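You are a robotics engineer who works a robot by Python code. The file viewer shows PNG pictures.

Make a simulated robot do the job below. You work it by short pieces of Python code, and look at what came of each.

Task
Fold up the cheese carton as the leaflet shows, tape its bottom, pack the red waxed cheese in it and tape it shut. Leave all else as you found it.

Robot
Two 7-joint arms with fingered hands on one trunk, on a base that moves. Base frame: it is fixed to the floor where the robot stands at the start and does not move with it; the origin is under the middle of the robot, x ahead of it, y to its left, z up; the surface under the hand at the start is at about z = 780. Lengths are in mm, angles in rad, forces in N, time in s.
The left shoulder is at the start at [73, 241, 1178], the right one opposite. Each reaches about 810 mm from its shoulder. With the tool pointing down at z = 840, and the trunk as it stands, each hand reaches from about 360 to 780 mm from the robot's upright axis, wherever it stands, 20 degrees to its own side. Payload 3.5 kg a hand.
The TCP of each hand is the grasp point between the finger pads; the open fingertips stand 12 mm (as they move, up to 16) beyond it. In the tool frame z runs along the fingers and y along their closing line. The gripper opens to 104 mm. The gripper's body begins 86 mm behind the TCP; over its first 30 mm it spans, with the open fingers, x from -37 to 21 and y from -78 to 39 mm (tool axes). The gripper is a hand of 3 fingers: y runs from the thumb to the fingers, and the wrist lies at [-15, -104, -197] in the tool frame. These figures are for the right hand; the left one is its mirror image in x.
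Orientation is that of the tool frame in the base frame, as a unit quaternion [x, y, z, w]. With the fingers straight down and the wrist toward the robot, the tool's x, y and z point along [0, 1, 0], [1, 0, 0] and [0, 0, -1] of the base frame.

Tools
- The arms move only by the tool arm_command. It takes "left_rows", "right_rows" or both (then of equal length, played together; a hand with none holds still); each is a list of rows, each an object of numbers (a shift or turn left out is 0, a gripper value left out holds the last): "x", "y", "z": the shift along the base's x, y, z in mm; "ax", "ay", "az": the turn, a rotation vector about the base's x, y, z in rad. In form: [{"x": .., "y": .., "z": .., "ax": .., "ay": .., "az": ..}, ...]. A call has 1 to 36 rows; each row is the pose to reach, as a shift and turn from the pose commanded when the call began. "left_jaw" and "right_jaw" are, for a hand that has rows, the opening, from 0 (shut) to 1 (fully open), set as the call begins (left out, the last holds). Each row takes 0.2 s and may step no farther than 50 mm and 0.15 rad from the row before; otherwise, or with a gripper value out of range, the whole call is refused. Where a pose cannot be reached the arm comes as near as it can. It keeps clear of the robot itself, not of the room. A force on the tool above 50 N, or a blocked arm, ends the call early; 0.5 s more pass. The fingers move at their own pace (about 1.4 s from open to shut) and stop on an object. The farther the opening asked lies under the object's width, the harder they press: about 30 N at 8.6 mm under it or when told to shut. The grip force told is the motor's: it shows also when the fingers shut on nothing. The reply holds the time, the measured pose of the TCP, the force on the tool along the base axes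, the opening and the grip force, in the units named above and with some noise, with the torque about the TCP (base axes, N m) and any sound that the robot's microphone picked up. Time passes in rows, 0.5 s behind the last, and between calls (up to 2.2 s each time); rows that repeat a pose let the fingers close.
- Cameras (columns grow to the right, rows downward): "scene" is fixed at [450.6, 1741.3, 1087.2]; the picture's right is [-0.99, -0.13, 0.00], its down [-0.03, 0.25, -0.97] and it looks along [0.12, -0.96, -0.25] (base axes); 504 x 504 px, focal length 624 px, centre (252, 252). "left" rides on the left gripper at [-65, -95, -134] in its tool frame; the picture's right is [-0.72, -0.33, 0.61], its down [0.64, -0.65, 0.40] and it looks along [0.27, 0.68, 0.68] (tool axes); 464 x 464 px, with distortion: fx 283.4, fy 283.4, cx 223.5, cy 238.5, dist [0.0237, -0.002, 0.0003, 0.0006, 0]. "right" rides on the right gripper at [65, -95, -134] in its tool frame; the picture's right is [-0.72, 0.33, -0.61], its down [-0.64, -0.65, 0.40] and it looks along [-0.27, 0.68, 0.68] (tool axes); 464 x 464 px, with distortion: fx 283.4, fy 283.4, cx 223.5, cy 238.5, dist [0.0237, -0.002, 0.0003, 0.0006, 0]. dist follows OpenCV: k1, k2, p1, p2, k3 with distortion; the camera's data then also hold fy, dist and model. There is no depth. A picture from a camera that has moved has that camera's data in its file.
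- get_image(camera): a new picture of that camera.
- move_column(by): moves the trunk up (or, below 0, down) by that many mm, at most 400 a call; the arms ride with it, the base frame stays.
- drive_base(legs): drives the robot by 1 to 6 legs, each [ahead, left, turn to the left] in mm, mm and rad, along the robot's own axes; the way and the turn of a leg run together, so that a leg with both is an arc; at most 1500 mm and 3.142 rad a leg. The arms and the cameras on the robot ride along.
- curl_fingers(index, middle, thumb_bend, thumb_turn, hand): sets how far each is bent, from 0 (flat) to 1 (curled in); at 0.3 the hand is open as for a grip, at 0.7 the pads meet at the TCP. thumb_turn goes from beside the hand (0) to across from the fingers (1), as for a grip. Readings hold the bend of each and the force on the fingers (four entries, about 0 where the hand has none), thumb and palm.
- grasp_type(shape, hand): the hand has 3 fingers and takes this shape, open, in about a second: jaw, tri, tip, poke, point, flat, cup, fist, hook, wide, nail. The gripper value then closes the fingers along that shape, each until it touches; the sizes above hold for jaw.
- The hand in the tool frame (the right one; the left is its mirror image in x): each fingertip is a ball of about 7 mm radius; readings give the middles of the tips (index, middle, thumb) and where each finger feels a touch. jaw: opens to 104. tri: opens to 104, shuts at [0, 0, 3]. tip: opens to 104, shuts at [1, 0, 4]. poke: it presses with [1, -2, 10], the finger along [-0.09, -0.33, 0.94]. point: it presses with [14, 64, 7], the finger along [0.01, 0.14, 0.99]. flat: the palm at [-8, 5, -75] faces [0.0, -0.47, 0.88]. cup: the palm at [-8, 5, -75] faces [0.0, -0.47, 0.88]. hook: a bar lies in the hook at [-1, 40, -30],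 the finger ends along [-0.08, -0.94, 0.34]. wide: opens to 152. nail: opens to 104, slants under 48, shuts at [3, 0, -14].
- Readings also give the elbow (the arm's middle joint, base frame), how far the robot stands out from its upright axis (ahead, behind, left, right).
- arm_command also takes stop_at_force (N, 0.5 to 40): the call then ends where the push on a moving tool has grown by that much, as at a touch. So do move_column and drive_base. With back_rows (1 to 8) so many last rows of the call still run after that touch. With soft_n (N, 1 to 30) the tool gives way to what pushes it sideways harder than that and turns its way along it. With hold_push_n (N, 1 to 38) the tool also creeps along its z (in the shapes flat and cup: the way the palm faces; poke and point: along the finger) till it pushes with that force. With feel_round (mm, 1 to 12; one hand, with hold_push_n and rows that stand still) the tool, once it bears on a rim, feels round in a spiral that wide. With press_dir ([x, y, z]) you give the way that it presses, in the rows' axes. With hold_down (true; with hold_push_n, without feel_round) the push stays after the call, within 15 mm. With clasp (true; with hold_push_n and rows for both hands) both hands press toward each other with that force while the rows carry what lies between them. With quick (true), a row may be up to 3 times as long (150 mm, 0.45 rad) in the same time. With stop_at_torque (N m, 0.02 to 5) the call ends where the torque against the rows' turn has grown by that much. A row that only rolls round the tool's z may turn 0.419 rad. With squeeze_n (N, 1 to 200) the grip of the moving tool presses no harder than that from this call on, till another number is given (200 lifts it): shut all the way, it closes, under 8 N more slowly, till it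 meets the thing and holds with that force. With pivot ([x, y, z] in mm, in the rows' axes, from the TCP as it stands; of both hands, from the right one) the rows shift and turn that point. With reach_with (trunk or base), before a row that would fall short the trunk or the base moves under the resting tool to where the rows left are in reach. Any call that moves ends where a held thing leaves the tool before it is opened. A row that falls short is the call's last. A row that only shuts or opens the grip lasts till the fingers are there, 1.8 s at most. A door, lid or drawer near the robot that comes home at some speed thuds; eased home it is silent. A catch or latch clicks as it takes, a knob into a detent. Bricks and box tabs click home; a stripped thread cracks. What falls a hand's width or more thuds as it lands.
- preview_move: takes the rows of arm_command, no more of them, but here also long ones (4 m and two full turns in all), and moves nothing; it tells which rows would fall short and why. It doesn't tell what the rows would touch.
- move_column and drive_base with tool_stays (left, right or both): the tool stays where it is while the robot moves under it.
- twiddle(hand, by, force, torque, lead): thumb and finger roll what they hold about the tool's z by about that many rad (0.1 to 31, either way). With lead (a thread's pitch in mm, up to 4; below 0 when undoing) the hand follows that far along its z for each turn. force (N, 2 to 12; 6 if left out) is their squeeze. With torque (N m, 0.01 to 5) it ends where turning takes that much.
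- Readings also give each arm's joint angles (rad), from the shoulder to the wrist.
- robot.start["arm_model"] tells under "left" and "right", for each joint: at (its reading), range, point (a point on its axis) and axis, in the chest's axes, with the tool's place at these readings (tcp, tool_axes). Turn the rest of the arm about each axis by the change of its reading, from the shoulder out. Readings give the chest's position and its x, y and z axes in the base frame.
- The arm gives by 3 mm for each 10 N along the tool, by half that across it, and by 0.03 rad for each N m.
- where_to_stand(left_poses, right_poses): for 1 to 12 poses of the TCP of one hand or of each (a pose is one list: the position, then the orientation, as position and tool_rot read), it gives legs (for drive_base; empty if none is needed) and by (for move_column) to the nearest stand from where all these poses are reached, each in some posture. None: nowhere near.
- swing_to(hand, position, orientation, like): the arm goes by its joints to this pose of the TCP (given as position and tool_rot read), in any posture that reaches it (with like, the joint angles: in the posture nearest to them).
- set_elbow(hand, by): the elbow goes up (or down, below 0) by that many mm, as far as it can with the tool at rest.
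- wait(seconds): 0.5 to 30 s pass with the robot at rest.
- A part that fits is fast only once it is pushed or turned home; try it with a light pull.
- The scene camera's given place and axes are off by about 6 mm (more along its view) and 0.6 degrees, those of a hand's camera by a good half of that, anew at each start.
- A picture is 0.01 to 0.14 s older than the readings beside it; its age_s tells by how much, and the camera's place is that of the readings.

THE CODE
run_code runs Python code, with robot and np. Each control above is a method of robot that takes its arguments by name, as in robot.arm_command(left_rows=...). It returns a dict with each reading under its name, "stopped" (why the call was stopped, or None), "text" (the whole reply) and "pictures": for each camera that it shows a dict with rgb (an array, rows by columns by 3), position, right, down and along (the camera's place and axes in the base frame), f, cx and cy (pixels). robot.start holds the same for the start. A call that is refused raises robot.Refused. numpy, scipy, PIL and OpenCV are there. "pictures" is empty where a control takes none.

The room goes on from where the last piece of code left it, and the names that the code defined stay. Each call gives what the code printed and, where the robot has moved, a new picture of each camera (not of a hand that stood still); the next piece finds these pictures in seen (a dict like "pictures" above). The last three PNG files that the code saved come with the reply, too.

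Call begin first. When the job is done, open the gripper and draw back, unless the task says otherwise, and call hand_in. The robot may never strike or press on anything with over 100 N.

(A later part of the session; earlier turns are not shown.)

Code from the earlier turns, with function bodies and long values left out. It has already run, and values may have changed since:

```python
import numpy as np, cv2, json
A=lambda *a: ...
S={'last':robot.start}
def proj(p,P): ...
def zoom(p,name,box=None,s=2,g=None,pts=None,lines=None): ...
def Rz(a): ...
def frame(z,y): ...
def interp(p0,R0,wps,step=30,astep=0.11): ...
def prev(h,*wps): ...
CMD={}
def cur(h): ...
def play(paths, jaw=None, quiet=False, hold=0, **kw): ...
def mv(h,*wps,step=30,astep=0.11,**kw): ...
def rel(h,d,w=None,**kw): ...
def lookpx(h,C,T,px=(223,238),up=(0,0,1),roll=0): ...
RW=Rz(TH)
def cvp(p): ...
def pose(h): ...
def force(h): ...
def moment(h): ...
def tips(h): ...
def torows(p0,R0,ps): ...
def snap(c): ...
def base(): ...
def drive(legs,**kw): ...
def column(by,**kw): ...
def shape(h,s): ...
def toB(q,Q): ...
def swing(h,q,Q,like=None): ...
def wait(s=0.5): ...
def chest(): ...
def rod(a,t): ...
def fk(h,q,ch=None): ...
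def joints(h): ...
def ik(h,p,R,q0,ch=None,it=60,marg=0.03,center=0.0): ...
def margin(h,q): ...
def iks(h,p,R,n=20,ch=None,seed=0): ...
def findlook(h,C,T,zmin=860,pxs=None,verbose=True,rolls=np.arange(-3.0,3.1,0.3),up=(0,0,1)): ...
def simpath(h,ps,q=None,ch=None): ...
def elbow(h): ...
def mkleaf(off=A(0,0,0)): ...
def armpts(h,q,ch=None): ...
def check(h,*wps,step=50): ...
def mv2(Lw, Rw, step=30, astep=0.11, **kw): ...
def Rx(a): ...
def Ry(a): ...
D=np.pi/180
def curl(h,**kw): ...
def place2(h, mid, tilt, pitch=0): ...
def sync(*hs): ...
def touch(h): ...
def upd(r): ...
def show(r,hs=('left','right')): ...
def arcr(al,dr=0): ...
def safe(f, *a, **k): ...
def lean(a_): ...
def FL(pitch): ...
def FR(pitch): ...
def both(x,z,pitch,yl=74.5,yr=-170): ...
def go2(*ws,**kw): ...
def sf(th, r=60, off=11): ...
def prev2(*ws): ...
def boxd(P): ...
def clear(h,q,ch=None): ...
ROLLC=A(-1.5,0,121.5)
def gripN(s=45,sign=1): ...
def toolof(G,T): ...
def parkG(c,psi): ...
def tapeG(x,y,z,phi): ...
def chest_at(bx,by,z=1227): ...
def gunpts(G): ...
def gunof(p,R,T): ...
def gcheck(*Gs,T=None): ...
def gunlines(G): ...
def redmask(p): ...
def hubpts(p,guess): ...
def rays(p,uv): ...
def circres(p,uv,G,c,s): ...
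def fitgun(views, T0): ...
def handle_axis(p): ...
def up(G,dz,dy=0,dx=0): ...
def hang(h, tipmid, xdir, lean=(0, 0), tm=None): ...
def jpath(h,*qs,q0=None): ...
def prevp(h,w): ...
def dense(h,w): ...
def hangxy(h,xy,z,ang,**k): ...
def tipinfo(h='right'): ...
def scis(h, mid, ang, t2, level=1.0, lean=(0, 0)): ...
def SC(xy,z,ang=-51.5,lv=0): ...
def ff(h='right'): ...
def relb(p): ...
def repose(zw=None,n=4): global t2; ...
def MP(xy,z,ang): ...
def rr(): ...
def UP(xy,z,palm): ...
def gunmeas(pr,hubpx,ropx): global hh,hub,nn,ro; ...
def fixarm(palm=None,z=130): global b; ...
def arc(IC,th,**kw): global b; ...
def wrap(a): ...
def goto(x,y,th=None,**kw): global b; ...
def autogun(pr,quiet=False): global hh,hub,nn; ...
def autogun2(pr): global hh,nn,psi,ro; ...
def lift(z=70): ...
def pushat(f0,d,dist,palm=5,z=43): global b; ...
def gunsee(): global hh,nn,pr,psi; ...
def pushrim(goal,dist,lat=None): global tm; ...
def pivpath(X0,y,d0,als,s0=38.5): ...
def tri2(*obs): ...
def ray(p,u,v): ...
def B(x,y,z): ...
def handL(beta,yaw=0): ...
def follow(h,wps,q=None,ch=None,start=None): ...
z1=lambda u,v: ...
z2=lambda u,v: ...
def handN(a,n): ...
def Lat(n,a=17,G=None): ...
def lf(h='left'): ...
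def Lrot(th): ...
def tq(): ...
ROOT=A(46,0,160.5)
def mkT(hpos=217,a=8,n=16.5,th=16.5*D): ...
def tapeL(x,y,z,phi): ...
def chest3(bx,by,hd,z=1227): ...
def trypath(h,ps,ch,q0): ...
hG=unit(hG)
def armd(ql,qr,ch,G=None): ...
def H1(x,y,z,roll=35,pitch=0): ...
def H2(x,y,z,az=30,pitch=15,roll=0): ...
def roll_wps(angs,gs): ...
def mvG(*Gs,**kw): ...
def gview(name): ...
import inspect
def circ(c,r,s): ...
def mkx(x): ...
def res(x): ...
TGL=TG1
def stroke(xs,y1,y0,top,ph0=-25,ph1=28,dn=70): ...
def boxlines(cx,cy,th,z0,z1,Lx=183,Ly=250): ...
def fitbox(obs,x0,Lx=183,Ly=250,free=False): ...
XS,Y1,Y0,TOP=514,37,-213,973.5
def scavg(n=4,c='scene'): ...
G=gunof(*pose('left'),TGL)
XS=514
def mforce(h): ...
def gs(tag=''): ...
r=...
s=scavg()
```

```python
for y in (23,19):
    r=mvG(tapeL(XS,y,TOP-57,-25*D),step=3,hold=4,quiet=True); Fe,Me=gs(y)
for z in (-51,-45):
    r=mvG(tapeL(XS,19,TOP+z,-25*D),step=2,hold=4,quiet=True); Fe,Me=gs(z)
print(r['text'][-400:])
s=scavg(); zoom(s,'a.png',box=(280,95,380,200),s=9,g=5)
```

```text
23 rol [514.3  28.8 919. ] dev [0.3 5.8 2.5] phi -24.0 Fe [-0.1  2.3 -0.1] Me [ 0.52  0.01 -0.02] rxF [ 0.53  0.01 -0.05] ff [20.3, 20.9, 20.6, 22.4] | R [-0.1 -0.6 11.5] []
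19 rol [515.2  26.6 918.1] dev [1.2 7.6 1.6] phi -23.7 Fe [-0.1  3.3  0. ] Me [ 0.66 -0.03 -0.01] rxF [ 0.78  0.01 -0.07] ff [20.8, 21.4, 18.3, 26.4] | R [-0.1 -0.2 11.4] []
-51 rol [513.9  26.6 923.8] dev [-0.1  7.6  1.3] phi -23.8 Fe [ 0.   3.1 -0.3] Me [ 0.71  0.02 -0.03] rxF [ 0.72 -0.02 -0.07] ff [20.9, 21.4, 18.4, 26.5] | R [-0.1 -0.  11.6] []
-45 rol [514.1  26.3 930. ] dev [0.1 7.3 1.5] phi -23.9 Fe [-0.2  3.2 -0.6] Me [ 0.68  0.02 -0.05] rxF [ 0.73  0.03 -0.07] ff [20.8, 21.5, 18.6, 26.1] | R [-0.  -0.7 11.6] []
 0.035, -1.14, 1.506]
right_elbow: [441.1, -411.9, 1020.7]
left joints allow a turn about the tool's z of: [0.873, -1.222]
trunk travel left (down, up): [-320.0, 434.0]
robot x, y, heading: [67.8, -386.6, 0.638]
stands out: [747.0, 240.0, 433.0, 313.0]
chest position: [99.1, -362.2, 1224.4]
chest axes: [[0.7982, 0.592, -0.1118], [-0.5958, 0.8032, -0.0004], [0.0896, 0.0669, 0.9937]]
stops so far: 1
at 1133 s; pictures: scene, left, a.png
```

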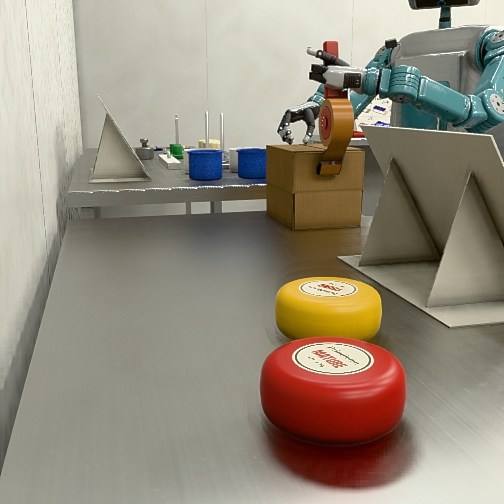

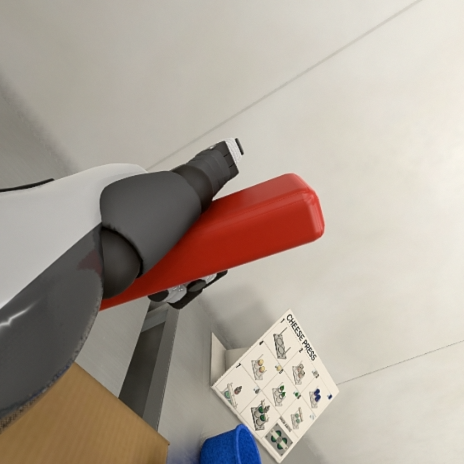

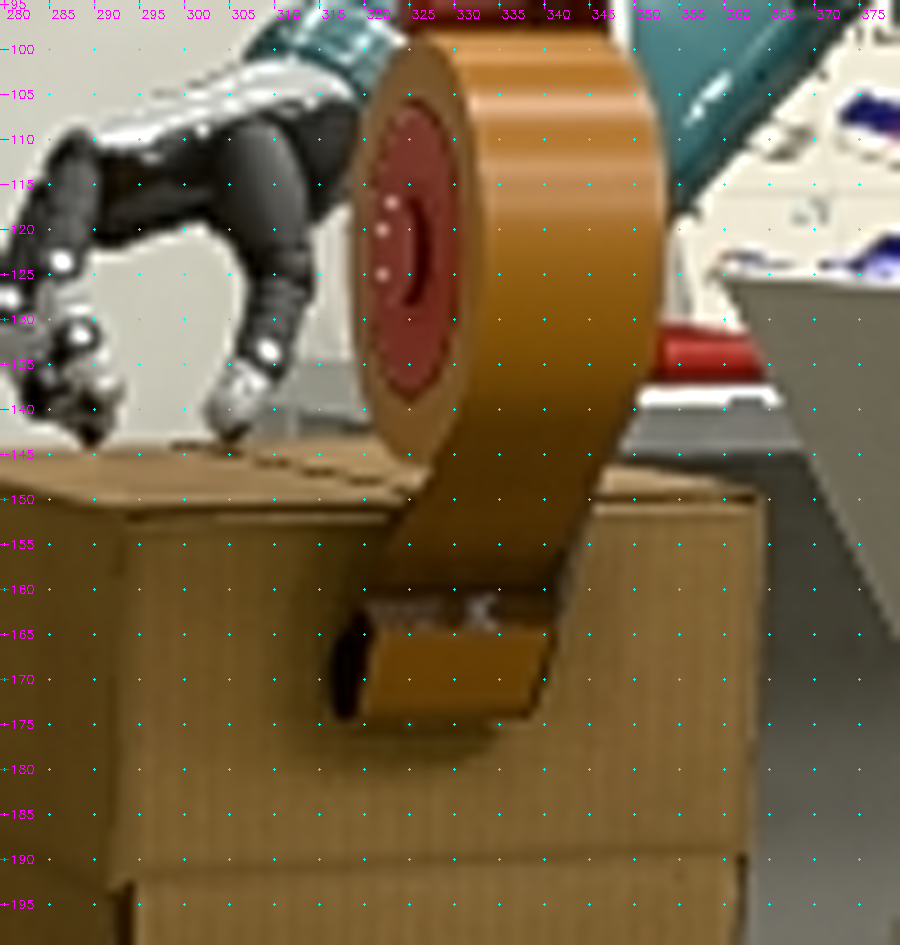

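```python
r=mvG(tapeL(512,19,TOP-57,-25*D),step=3,hold=4,quiet=True); Fe,Me=gs()
for y in (16,13):
    r=mvG(tapeL(512,y,TOP-57,-25*D),step=3,hold=4,quiet=True); Fe,Me=gs(y)
r=mvG(tapeL(512,13,TOP-49,-25*D),step=2,hold=4,quiet=True); Fe,Me=gs()
s=scavg(); zoom(s,'a.png',box=(280,95,380,200),s=9,g=5)
for ph in(-40,-55,-70,-85):
    print(ph); check('left',toolof(tapeL(512,25,TOP-57,ph*D),TGL))
```

```text
note left: off by [-0.47  3.24  2.34] mm, 0.022 rad
 rol [512.   27.2 919.6] dev [0.  8.2 3.1] phi -23.8 Fe [-0.   2.9 -0.5] Me [ 0.65 -0.04 -0.02] rxF [ 0.66 -0.01 -0.07] ff [20.7, 21.4, 18.5, 25.9] | R [-0.3 -0.6 11.9] []
16 rol [512.9  24.4 918. ] dev [0.9 8.4 1.5] phi -23.5 Fe [0.3 3.7 0.2] Me [ 0.81 -0.03 -0.05] rxF [ 0.9  -0.07 -0.1 ] ff [21.4, 21.7, 16.7, 29.3] | R [-0.1 -0.4 11.6] []
  note left: off by [0.22 4.14 0.54] mm, 0.029 rad
13 rol [512.9  24.  918.2] dev [ 0.9 11.   1.7] phi -23.3 Fe [ 0.3  4.7 -0. ] Me [ 0.98 -0.07 -0.08] rxF [ 1.1  -0.07 -0.12] ff [22.0, 22.1, 15.5, 32.0] | R [-0.3 -1.  11.5] []
  note left: off by [-0.52  4.43 -0.66] mm, 0.029 rad
 rol [512.1  24.3 925. ] dev [ 0.1 11.3  0.5] phi -23.3 Fe [ 0.   4.6 -0.3] Me [ 0.93 -0.03 -0.05] rxF [ 1.08 -0.01 -0.1 ] ff [22.0, 22.2, 15.4, 32.3] | R [-0.1 -1.6 11.6] ['rip']
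-40
left maxerr 0.0 0.0 margin 0.74 clear leaf/table [155 239  78] q [ 0.99  0.34  0.02  0.83  1.92 -0.96  0.53] elbow [ 118.49   23.43 1062.08]
    every row is in reach
-55
left maxerr 2.8 0.007 margin 0.16 clear leaf/table [105 201  75] q [ 1.24  0.34  0.26  0.2   1.94 -1.17  0.34] elbow [ 145.07   38.63 1126.81]
    every row is in reach
-70
left maxerr 40.4 0.045 margin 0.03 clear leaf/table [ 95 162  70] q [ 1.23  0.37  0.37  0.06  2.05 -1.24  0.41] elbow [ 138.16   45.94 1124.22]
    left hand would fall short: row 2 (row 2: the arm is stretched; short by 65.0 mm and 0.262 rad; the last pose is in reach with the trunk moved by -150.0 mm; with reach_with the robot looks for a place from which the rows are in reach)
-85
left maxerr 76.2 0.089 margin 0.16 clear leaf/table [ 91 127  63] q [ 0.93  0.24  0.51  0.56  2.1  -1.09  0.79] elbow [ 113.56    7.35 1041.96]
    left hand would fall short: row 2, 3 (row 2: the arm is stretched; short by 43.0 mm and 0.175 rad; the last pose is in reach with the trunk moved by -200.0 mm; with reach_with the robot looks for a place from which the rows are in reach)
at 1139 s; pictures: scene, left, a.png
```

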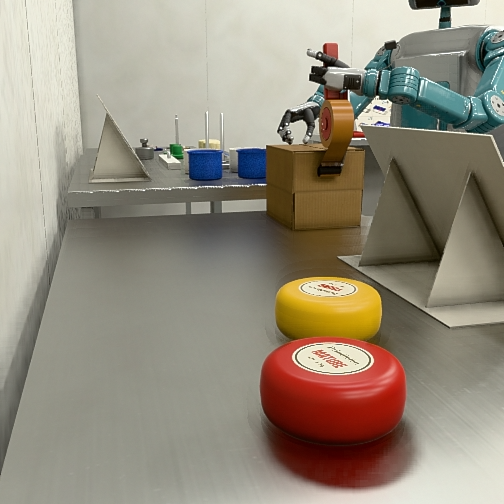

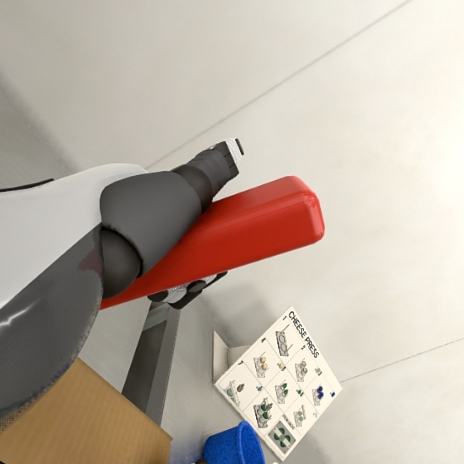

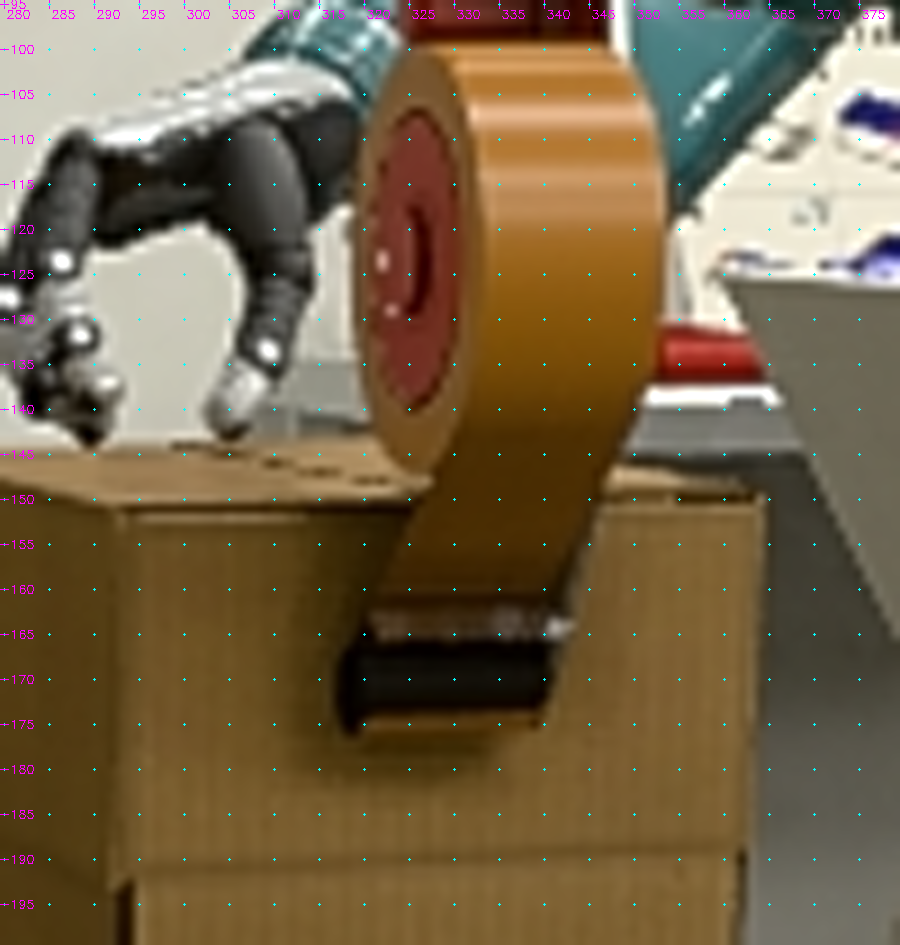

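```python
def play_q(*a,**k):
    import io,contextlib
    with contextlib.redirect_stdout(io.StringIO()): r=mvG(*a,**k)
    if r['stopped']: print('STOPPED',r['stopped'])
    return r
for z in (-40,-30,-20,-10):
    r=play_q(tapeL(512,13,TOP+z,-25*D),step=2.5,hold=3); Fe,Me=gs(z)
    if r['stopped'] or Me[0]>1.3: break
s=scavg(); zoom(s,'a.png',box=(280,95,380,200),s=9,g=5)
```

```text
-40 rol [512.   23.5 936.1] dev [-0.  10.5  2.6] phi -23.3 Fe [-0.1  4.5 -0.2] Me [ 0.95 -0.06 -0.06] rxF [ 1.05  0.03 -0.09] ff [22.0, 22.1, 15.4, 32.2] | R [ 0.5 -1.6 11.6] []
-30 rol [511.9  24.5 946. ] dev [-0.1 11.5  2.5] phi -23.2 Fe [-0.1  4.1 -0.5] Me [ 0.94 -0.03 -0.05] rxF [ 0.95  0.02 -0.09] ff [22.1, 22.4, 15.6, 32.2] | R [ 0.3 -2.1 11.4] ['rip']
-20 rol [513.2  22.7 956.5] dev [1.2 9.7 3. ] phi -23.2 Fe [-0.3  4.2 -0.3] Me [ 0.97  0.01 -0.06] rxF [ 0.99  0.05 -0.09] ff [22.0, 22.0, 15.5, 32.1] | R [ 0.6 -1.9 11.2] []
-10 rol [511.   22.6 966.2] dev [-1.   9.6  2.7] phi -23.3 Fe [-0.   4.1  0.1] Me [ 0.91 -0.   -0.07] rxF [ 0.98  0.01 -0.09] ff [21.7, 22.1, 15.7, 31.5] | R [ 0.4 -2.4 11.4] ['rip']
at 1145 s; pictures: scene, left, a.png
```

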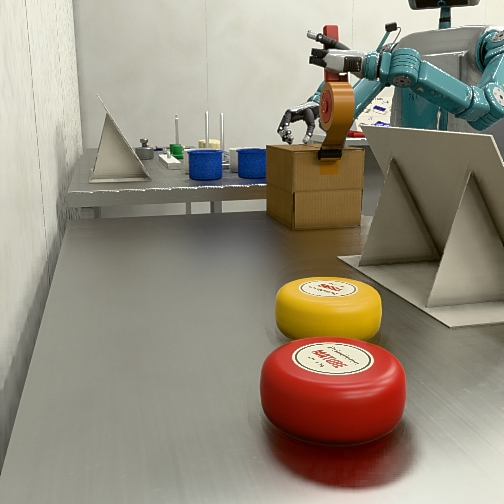

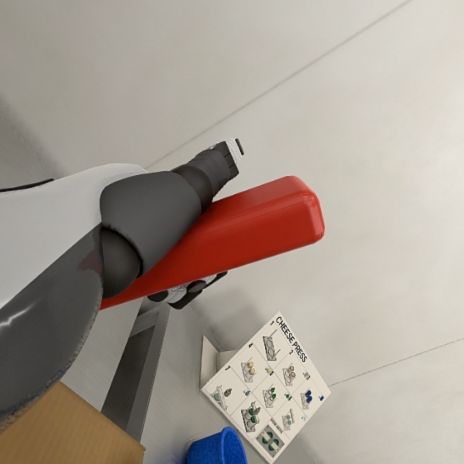

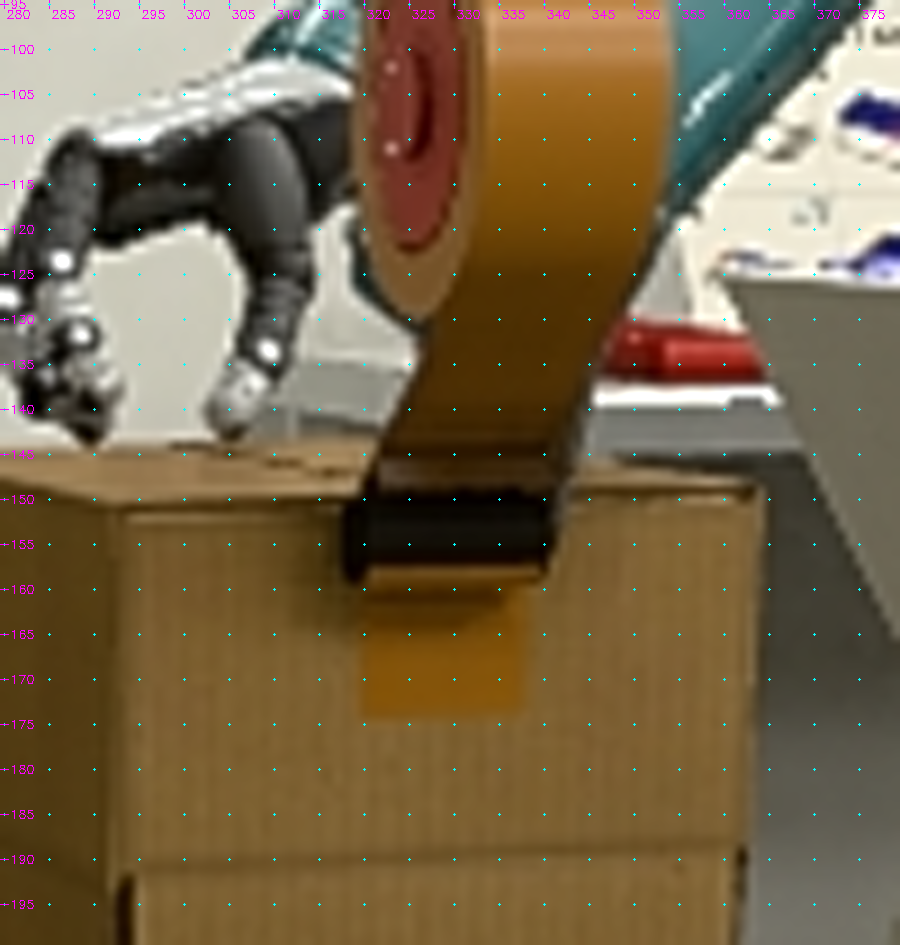

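```python
for z in (-4,0,3,5,7,8.5,10):
    r=play_q(tapeL(512,13,TOP+z,-25*D),step=2,hold=3); Fe,Me=gs(z)
    if r['stopped'] or Me[0]>1.3 or Fe[1]<1.5: break
s=scavg(); zoom(s,'a.png',box=(280,95,380,200),s=9,g=5)
```

```text
-4 rol [512.4  23.3 971.3] dev [ 0.4 10.3  1.8] phi -23.3 Fe [-0.3  3.5 -0.4] Me [ 0.83 -0.   -0.06] rxF [ 0.82  0.06 -0.07] ff [21.6, 22.1, 15.9, 30.9] | R [ 0.2 -2.3 11.5] []
0 rol [511.4  23.9 976.3] dev [-0.6 10.9  2.8] phi -23.4 Fe [-0.4  4.   1.6] Me [ 0.9   0.02 -0.02] rxF [ 1.01  0.12 -0.07] ff [20.9, 21.5, 16.7, 29.1] | R [ 0.8 -0.  11.3] ['rip']
3 rol [511.9  20.3 980.8] dev [-0.1  7.3  4.3] phi -23.6 Fe [-0.4  2.4  3.7] Me [ 0.82  0.04 -0.04] rxF [ 0.73  0.19 -0.04] ff [19.2, 21.5, 18.5, 24.4] | R [ 0.7  0.5 10.9] []
5 rol [512.   20.2 981.6] dev [0.  7.2 3.1] phi -24.0 Fe [-0.1  2.6  2.4] Me [ 0.71  0.02 -0.04] rxF [ 0.71  0.08 -0.06] ff [18.9, 21.4, 19.2, 23.5] | R [ 0.3 -0.2 10.8] []
7 rol [512.1  19.3 981.7] dev [0.1 6.3 1.2] phi -24.1 Fe [-0.2  2.3  1.5] Me [ 0.62 -0.04 -0.03] rxF [ 0.6   0.09 -0.04] ff [19.0, 21.7, 19.1, 23.3] | R [ 0.4 -0.2 11.5] []
8.5 rol [511.5  17.5 984. ] dev [-0.5  4.5  2. ] phi -24.1 Fe [0.  1.8 1.3] Me [ 0.55  0.02 -0.03] rxF [ 0.48  0.02 -0.04] ff [18.4, 21.5, 19.9, 21.7] | R [ 0.3  0.3 11. ] []
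10 rol [511.1  17.2 985.2] dev [-0.9  4.2  1.7] phi -24.3 Fe [-0.1  1.6  1.7] Me [ 0.49  0.04 -0.01] rxF [ 0.45  0.06 -0.03] ff [19.1, 21.2, 21.7, 19.7] | R [ 0.4 -0.1 11.3] []
at 1152 s; pictures: scene, left, a.png
```

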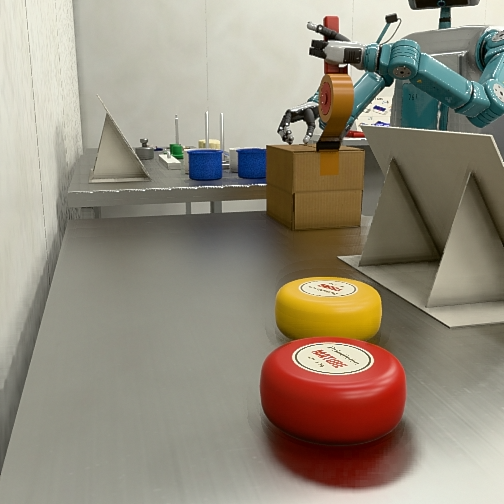

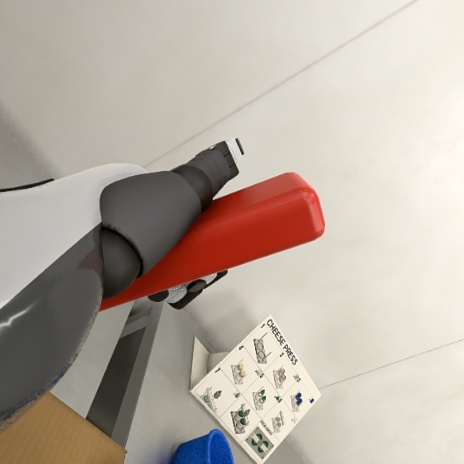

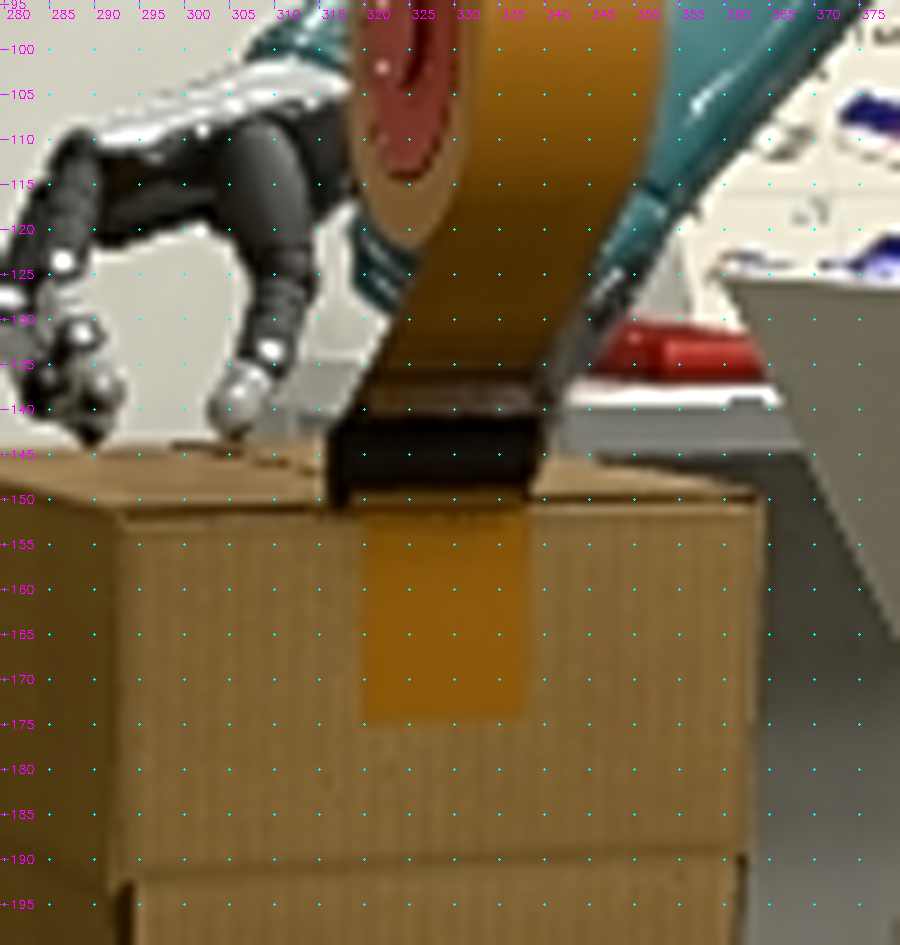

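```python
zc=TOP+6
r=play_q(tapeL(512,13,zc,-25*D),step=2,hold=3); Fe,Me=gs()
def adj(z,F,want,k=0.4,lim=2): return z+np.clip((F-want)*k,-lim,lim)
for y,ph in ((8,-25),(0,-25),(-15,-24),(-35,-22)):
    zc=adj(zc,Fe[2],6.5)
    r=play_q(tapeL(512,y,zc,ph*D),step=3,hold=3); Fe,Me=gs((y,round(zc-TOP,1)))
    if r['stopped'] or Me[0]>1.3: break
s=scavg(); zoom(s,'a.png',box=(280,95,380,200),s=9,g=5)
p=snap('right'); zoom(p,'b.png',s=2)
```

```text
rol [511.4  19.6 981.5] dev [-0.6  6.6  2. ] phi -23.9 Fe [-0.4  2.7  2.3] Me [ 0.66  0.01 -0.04] rxF [ 0.73  0.14 -0.05] ff [20.0, 20.9, 20.0, 23.1] | R [ 0.7 -0.2 10.9] []
(8, np.float64(4.3)) rol [512.   18.1 980.7] dev [-0.  10.1  2.9] phi -23.1 Fe [-0.1  3.4  4.9] Me [ 1.04  0.08 -0.05] rxF [ 1.03  0.15 -0.07] ff [21.6, 20.6, 17.9, 27.7] | R [ 0.7  0.1 11.2] []
(0, np.float64(3.6)) rol [512.3  14.6 980.6] dev [ 0.3 14.6  3.5] phi -22.5 Fe [-0.2  5.2  4.9] Me [ 1.44  0.09 -0.05] rxF [ 1.45  0.15 -0.11] ff [23.4, 21.9, 13.7, 36.5] | R [ 0.4 -0.8 11.2] []
at 1155 s; pictures: scene, left, a.png, b.png
```

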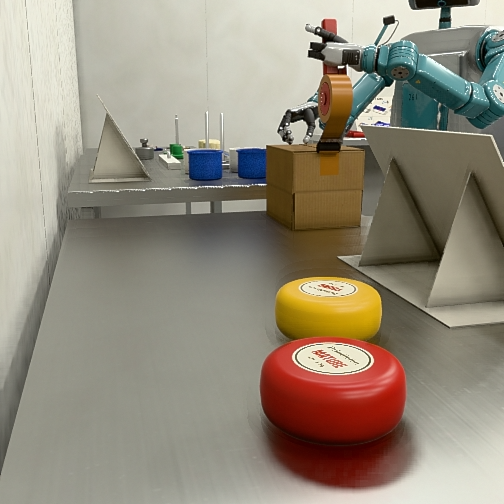

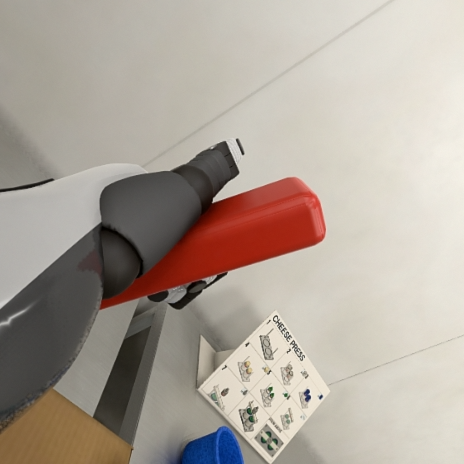

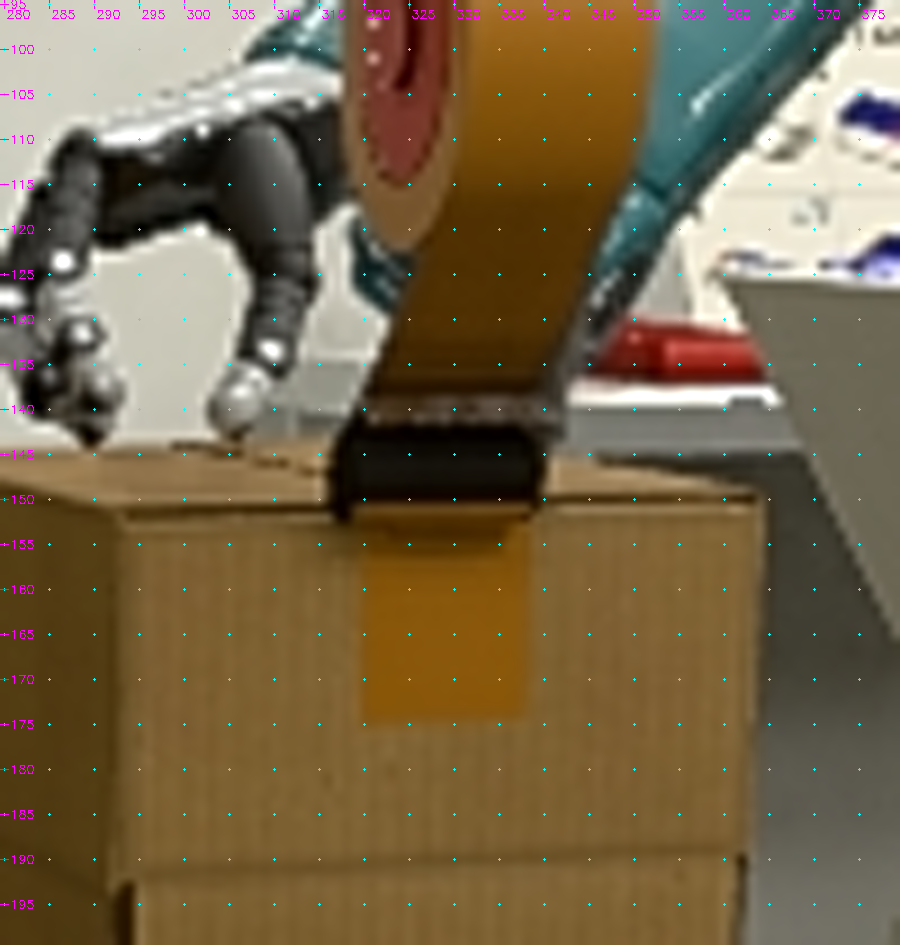

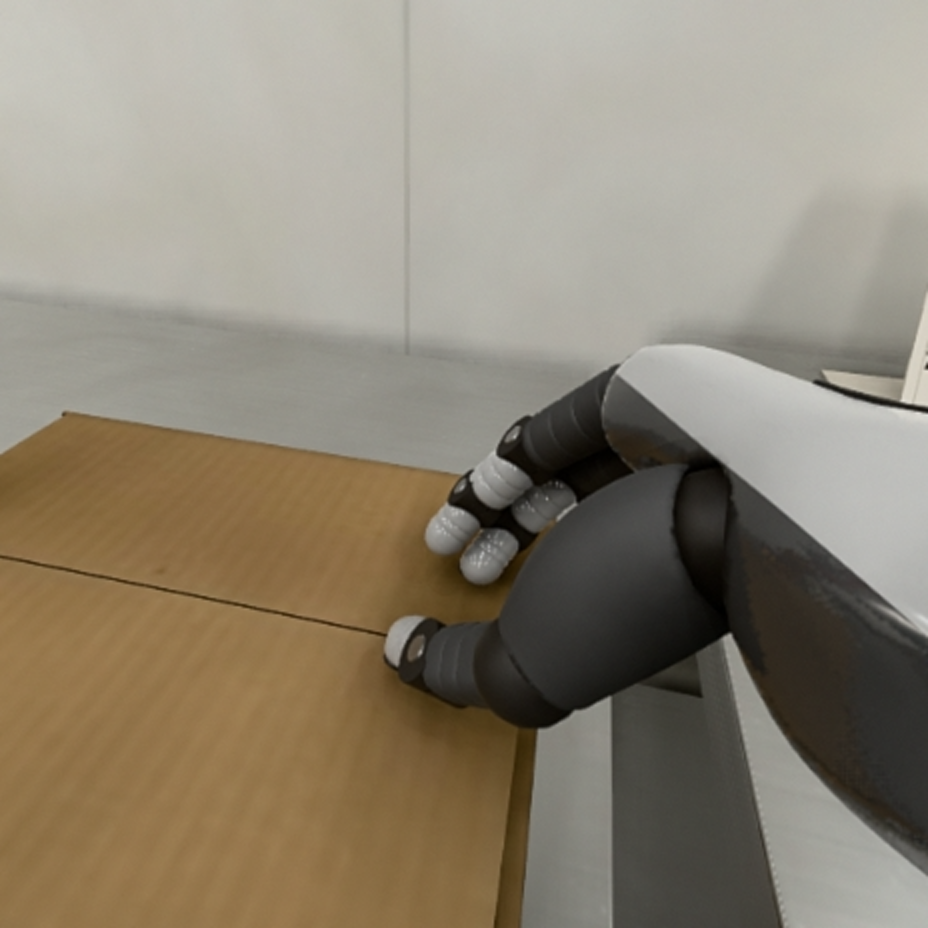

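```python
for y,z in ((5,7),(5,9),(5,10.5),(0,10.5),(-6,10.5),(-14,10.5)):
    r=play_q(tapeL(512,y,TOP+z,-25*D),step=2,hold=3); Fe,Me=gs((y,z))
    if r['stopped'] or Me[0]>1.4: break
s=scavg(); zoom(s,'a.png',box=(280,95,380,200),s=9,g=5)
```

```text
(5, 7) rol [511.2  16.1 982.1] dev [-0.8 11.1  1.6] phi -23.2 Fe [0.  3.8 2.4] Me [ 0.97  0.01 -0.05] rxF [ 1.01  0.05 -0.09] ff [21.2, 21.7, 16.0, 30.1] | R [ 0.6 -0.6 11. ] []
(5, 9) rol [512.3  14.4 985.2] dev [0.3 9.4 2.7] phi -23.6 Fe [-0.3  3.2  3.8] Me [ 0.93  0.06 -0.05] rxF [ 0.92  0.17 -0.06] ff [20.1, 21.5, 17.2, 27.5] | R [ 0.2 -0.  11. ] []
(5, 10.5) rol [511.4  12.1 986.6] dev [-0.6  7.1  2.6] phi -23.6 Fe [0.  2.8 3.6] Me [ 0.8   0.09 -0.06] rxF [ 0.83  0.08 -0.07] ff [19.7, 21.3, 19.1, 24.3] | R [ 0.6  0.  11.1] []
(0, 10.5) rol [511.    3.4 985.9] dev [-1.   3.4  1.9] phi -24.4 Fe [0.3 0.4 5.2] Me [ 0.38  0.16 -0.02] rxF [ 0.3   0.05 -0.02] ff [17.9, 20.9, 25.5, 14.1] | R [ 0.3 -0.5 10.9] []
(-6, 10.5) rol [510.3  -0.6 986.9] dev [-1.7  5.4  2.9] phi -24.4 Fe [-0.1  0.9  5.9] Me [ 0.41  0.17 -0.01] rxF [ 0.45  0.16 -0.02] ff [18.0, 21.0, 25.3, 14.3] | R [ 0.1  0.1 10.7] []
(-14, 10.5) rol [510.9 -10.8 985.9] dev [-1.1  3.2  1.9] phi -24.3 Fe [0.5 0.6 5.9] Me [ 0.46  0.19 -0.04] rxF [ 0.39  0.03 -0.03] ff [18.0, 20.7, 25.1, 14.7] | R [ 0.3  0.4 10.4] ['rip']
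at 1163 s; pictures: scene, left, a.png
```

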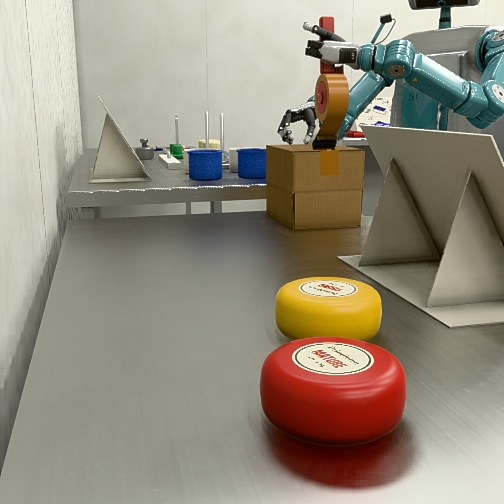

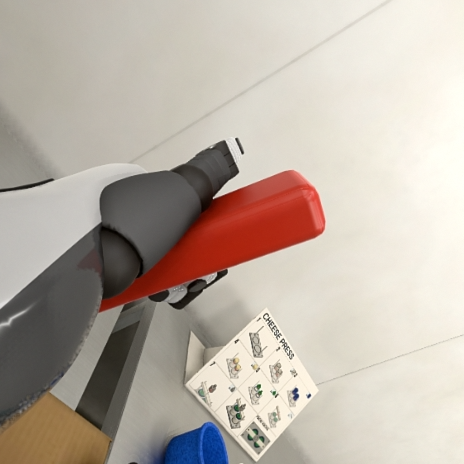

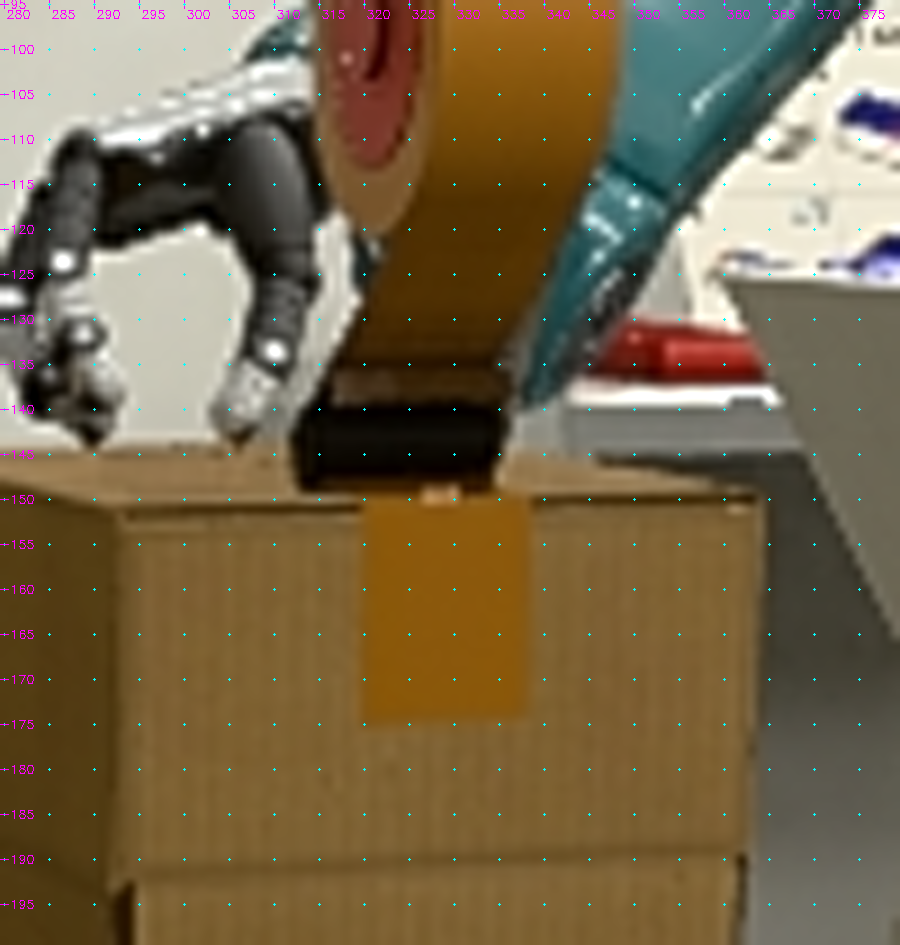

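```python
def TL(x,y,z,phi,roll=0): 
    p,R=tapeL(x,y,z,phi*D); return p,Ry(roll*D)@R
zc=TOP+10.0; ro=1.0
for y,ph in ((-20,-25),(-35,-24),(-55,-22),(-75,-20),(-95,-18)):
    r=play_q(TL(512,y,zc,ph,ro),step=4,hold=3); Fe,Me=gs((y,round(zc-TOP,1),ro))
    T=pose('left'); rr=(gunof(*T,TGL)[0]-T[0])/1000; off=-(Me[1]-np.cross(rr,Fe)[1])/max(Fe[2],1)*1000; print('    contact offset x',round(off))
    zc=adj(zc,Fe[2],7.5,k=0.3)
    if r['stopped'] or Me[0]>1.4: break
p=snap('right'); zoom(p,'b.png',s=2)
```

```text
(-20, 10.0, 1.0) rol [511.3 -15.7 986.8] dev [-0.7  4.3  3.3] phi -24.2 Fe [0.1 1.  7.9] Me [0.56 0.21 0.02] rxF [ 0.55  0.19 -0.03] ff [18.2, 20.6, 24.6, 15.6] | R [ 0.3  0.2 10.6] []
    contact offset x -2
(-35, np.float64(10.1), 1.0) rol [510.4 -31.3 987.9] dev [-1.6  3.7  4.2] phi -23.3 Fe [0.3 1.  6.1] Me [0.47 0.08 0.02] rxF [ 0.51  0.1  -0.04] ff [18.2, 20.8, 24.7, 15.2] | R [-0.   0.3 10.4] ['rip']
    contact offset x 2
(-55, np.float64(9.7), 1.0) rol [512.5 -50.9 986.3] dev [0.5 4.1 3.1] phi -21.2 Fe [0.3 0.4 6.6] Me [0.46 0.17 0.02] rxF [ 0.43  0.11 -0.02] ff [18.1, 21.1, 25.5, 14.5] | R [ 0.2  0.  10.5] ['rip']
    contact offset x -9
(-75, np.float64(9.4), 1.0) rol [510.7 -72.1 985.6] dev [-1.3  2.9  2.7] phi -19.4 Fe [0.5 0.9 5.8] Me [ 0.52  0.08 -0.05] rxF [ 0.57  0.04 -0.06] ff [18.7, 20.7, 24.0, 16.3] | R [ 0.2  0.1 11. ] ['rip']
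    contact offset x -7
(-95, np.float64(8.9), 1.0) rol [512.5 -90.4 985.3] dev [0.5 4.6 2.9] phi -17.4 Fe [-0.3  0.5  5.7] Me [0.57 0.09 0.02] rxF [0.52 0.23 0.01] ff [18.7, 20.7, 23.9, 16.5] | R [ 0.3  0.  10.6] ['rip']
    contact offset x 25
at 1173 s; pictures: scene, left, b.png
```

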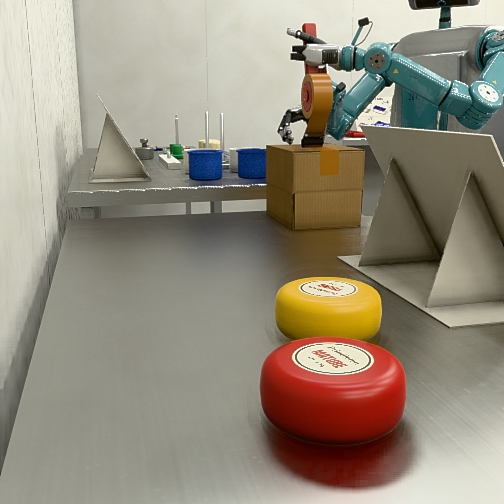

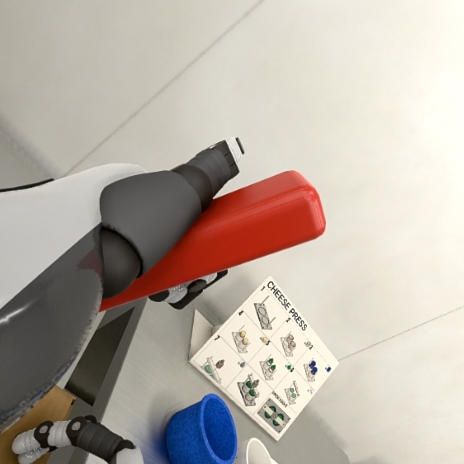

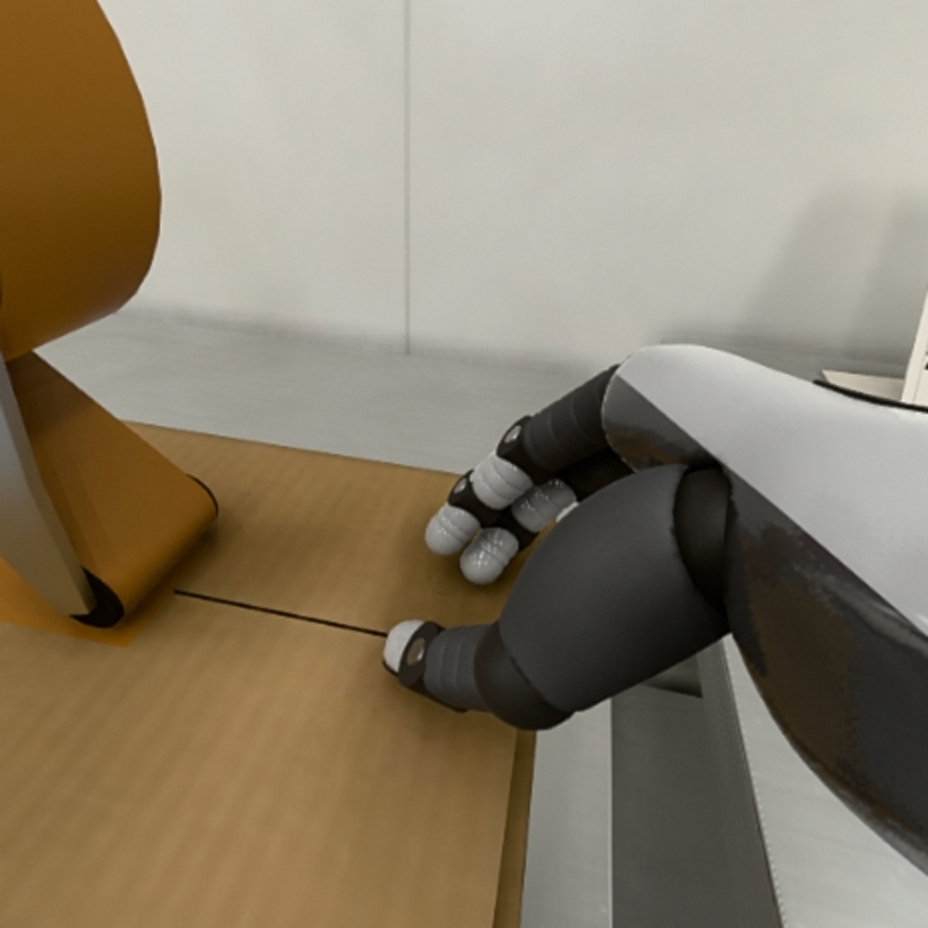

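```python
zc=TOP+8.3
for y,ph in ((-110,-18),(-125,-18)):
    r=play_q(TL(512,y,zc,ph,1),step=4,hold=3); Fe,Me=gs((y,round(zc-TOP,1)))
ch=chest(); ql=joints('left'); qr=joints('right')
Yc=-228  # commanded-frame estimate of right wall
Gs2=[TL(512,-150,zc,-12),TL(512,Yc,zc,5),TL(512,Yc-8,TOP,18),TL(512,Yc-2,TOP-62,24),TL(512,Yc-2,TOP-62,5)]
ol=trypath('left',[toolof(G,TGL) for G in Gs2],ch,ql)
print([np.round(x[3][3]) for x in ol],[np.round(x[3][5]) for x in ol])
HB=[A(x,y,z) for x in(-28,24) for y,z in((-68,-50),(-60,-90),(-52,-129),(60,-40),(40,-100),(-30,-15),(30,-15))]+[A(65,-95,-134)]
res_=[]
for x in(440,460,480):
  for y in(-175,-130,-80):
    for az in(10,30,50):
      for pitch,roll in((0,0),(10,0),(15,45),(15,80),(25,0),(25,45),(10,-45)):
        p,R=H2(x,y,TOP+12,az,pitch,roll)
        P=p+np.array(HB)@R.T
        ins=(P[:,0]>415)&(P[:,1]>-222)&(P[:,2]<TOP+3)
        if ins.any(): continue
        q,e,ea,pts=ik('right',p,R,qr,ch,center=0.3,it=40)
        if e>2 or ea>0.02: continue
        d=[armd(o[0],q,ch,G) for o,G in zip(ol,Gs2)]
        res_.append((min(k[0] for k in d),min(k[1] for k in d),x,y,az,pitch,roll,round(margin('right',q),2),np.round(pts[3]).tolist()))
res_.sort(key=lambda r:-r[0])
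for x in(440,460,480):
    for r_ in [r_ for r_ in res_ if r_[2]==x][:6]: print(r_)
```

```text
(-110, 8.3) rol [ 511.5 -104.1  985.7] dev [-0.5  5.9  3.9] phi -16.8 Fe [-0.   0.8  7.9] Me [ 0.72  0.16 -0.01] rxF [ 0.73  0.22 -0.02] ff [19.2, 20.4, 23.0, 18.1] | R [ 0.3 -0.  10.5] []
(-125, 8.3) rol [ 512.2 -119.5  985.3] dev [0.2 5.5 3.5] phi -17.0 Fe [-0.5  1.   6.4] Me [ 0.63  0.12 -0.01] rxF [0.67 0.28 0.  ] ff [19.1, 20.4, 23.3, 17.5] | R [ 0.3  0.7 11. ] ['rip']
[array([ 133.,   -8., 1056.]), array([ 170.,  -85., 1065.]), array([ 181., -108., 1079.]), array([ 168., -118., 1055.]), array([ 151.,  -80., 1040.])] [array([ 359., -102., 1191.]), array([ 359., -244., 1196.]), array([ 359., -300., 1179.]), array([ 359., -315., 1109.]), array([ 359., -246., 1126.])]
(-25, 60, 440, -175, 30, 25, 45, 0.27, [164.0, -500.0, 965.0])
(-37, 61, 440, -130, 30, 25, 45, 0.15, [176.0, -459.0, 992.0])
(-42, 67, 440, -175, 10, 25, 45, 0.03, [173.0, -426.0, 1013.0])
at 1176 s; pictures: scene, left
```

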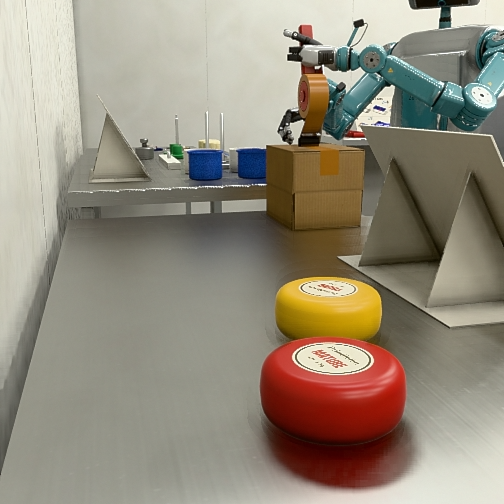

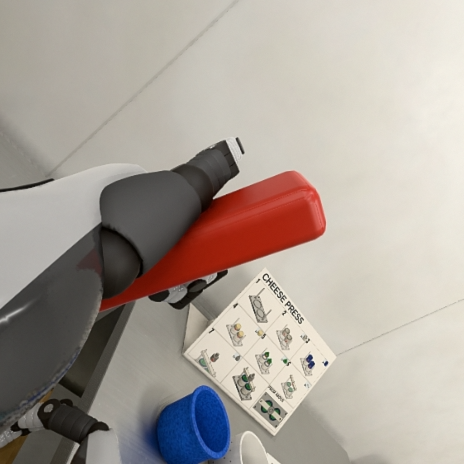

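```python
p0,R0=cur('right')
w=[(p0+A(0,-3,25),R0),(A(470,-260,1030),R0),H2(350,-260,1000,30,20)]
check('right',*w)
o=simpath('right',interp(*cur('right'),w,40,0.15)); G=gunof(*pose('left'),TGL)
print([armd(joints('left'),x[0],chest(),G) for x in o])
mv('right',w[0],step=8); gs()
```

```text
right maxerr 0.0 0.0 margin 0.37 clear leaf/table [463 214  10] q [ 0.41  0.39 -1.25  2.03 -1.41 -1.03  1.56] elbow [ 156.99 -662.74  950.27]
    every row is in reach
[(68, 59), (91, 80), (115, 104), (137, 129), (143, 132), (151, 139), (151, 148), (151, 160), (153, 173), (155, 188), (158, 202), (163, 218)]
right p [ 513.16 -186.37 1005.9 ] F [-0.39 -0.17  0.8 ] M [-0.01  0.01  0.  ] w 28.1 gf 0.1 ff [0.0, 0.0, 0.1, 0.0, 0.1, 0.0]  
   stops so far : 1
 rol [ 510.3 -119.3  985.8] dev [-1.7  5.7  4. ] phi -17.1 Fe [0.9 1.4 6.2] Me [0.67 0.14 0.03] rxF [ 0.75 -0.02 -0.1 ] ff [19.1, 20.6, 23.6, 17.2] | R [-0.4 -0.2  0.8] []
at 1177 s; pictures: scene, right
```

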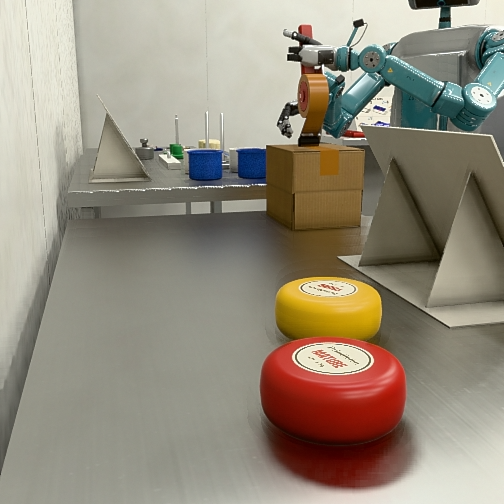

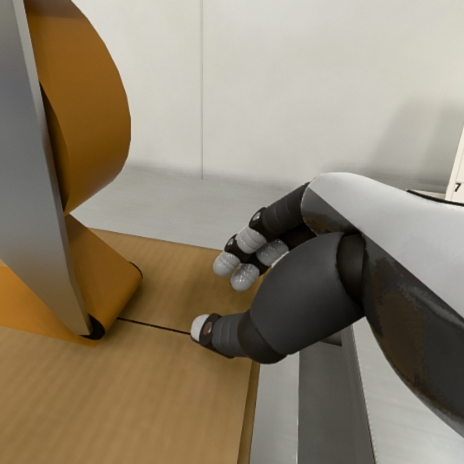

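```python
mv('right',w[1],w[2],quiet=True)
shape('hook','right')
print(S['last']['right_fingertips'],S['last']['right_bend'],joints('right'),elbow('right'))
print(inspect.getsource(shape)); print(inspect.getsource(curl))
```

```text
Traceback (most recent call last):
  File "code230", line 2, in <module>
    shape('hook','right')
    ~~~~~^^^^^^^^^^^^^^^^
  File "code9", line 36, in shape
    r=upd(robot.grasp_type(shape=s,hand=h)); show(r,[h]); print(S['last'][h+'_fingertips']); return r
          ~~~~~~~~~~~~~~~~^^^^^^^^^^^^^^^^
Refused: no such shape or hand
at 1180 s; pictures: scene, right
```

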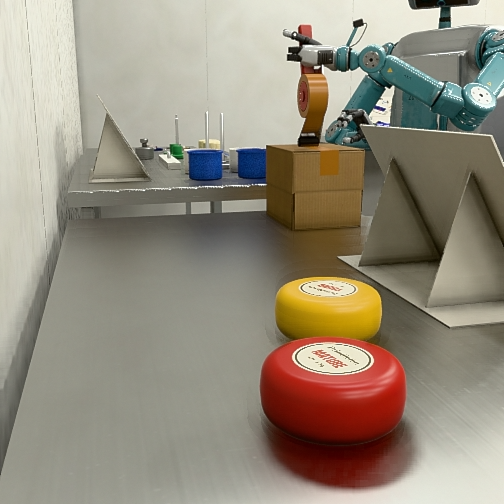

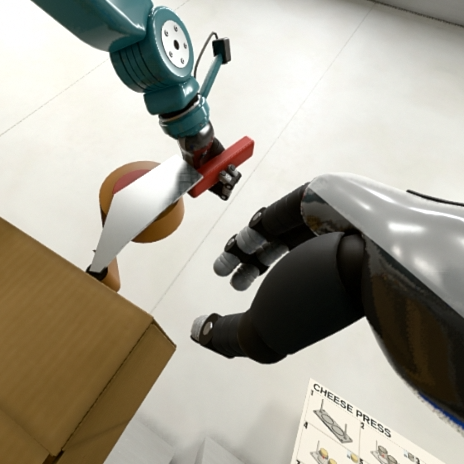

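```python
shape('right','hook')
print(S['last']['right_bend'],joints('right'),elbow('right'))
p=snap('right'); 
```

```text
right p [ 348.11 -260.55 1000.8 ] F [-0.34  0.78 -0.7 ] M [0.02 0.   0.02] w 39.8 gf 0.0 ff [0.1, 0.0, 0.0, 0.0, 0.0, 0.0]  
   stops so far : 1
[[8.1, 34.0, -17.7], [-10.3, 38.5, -9.1], [47.7, 48.3, -42.2]]
[0.58, 0.5, 0.77, 0.18] [ 0.56  0.43 -1.42  2.03 -1.34 -1.2   1.59] [ 194.14 -662.05  969.2 ]
at 1182 s; pictures: scene, right
```

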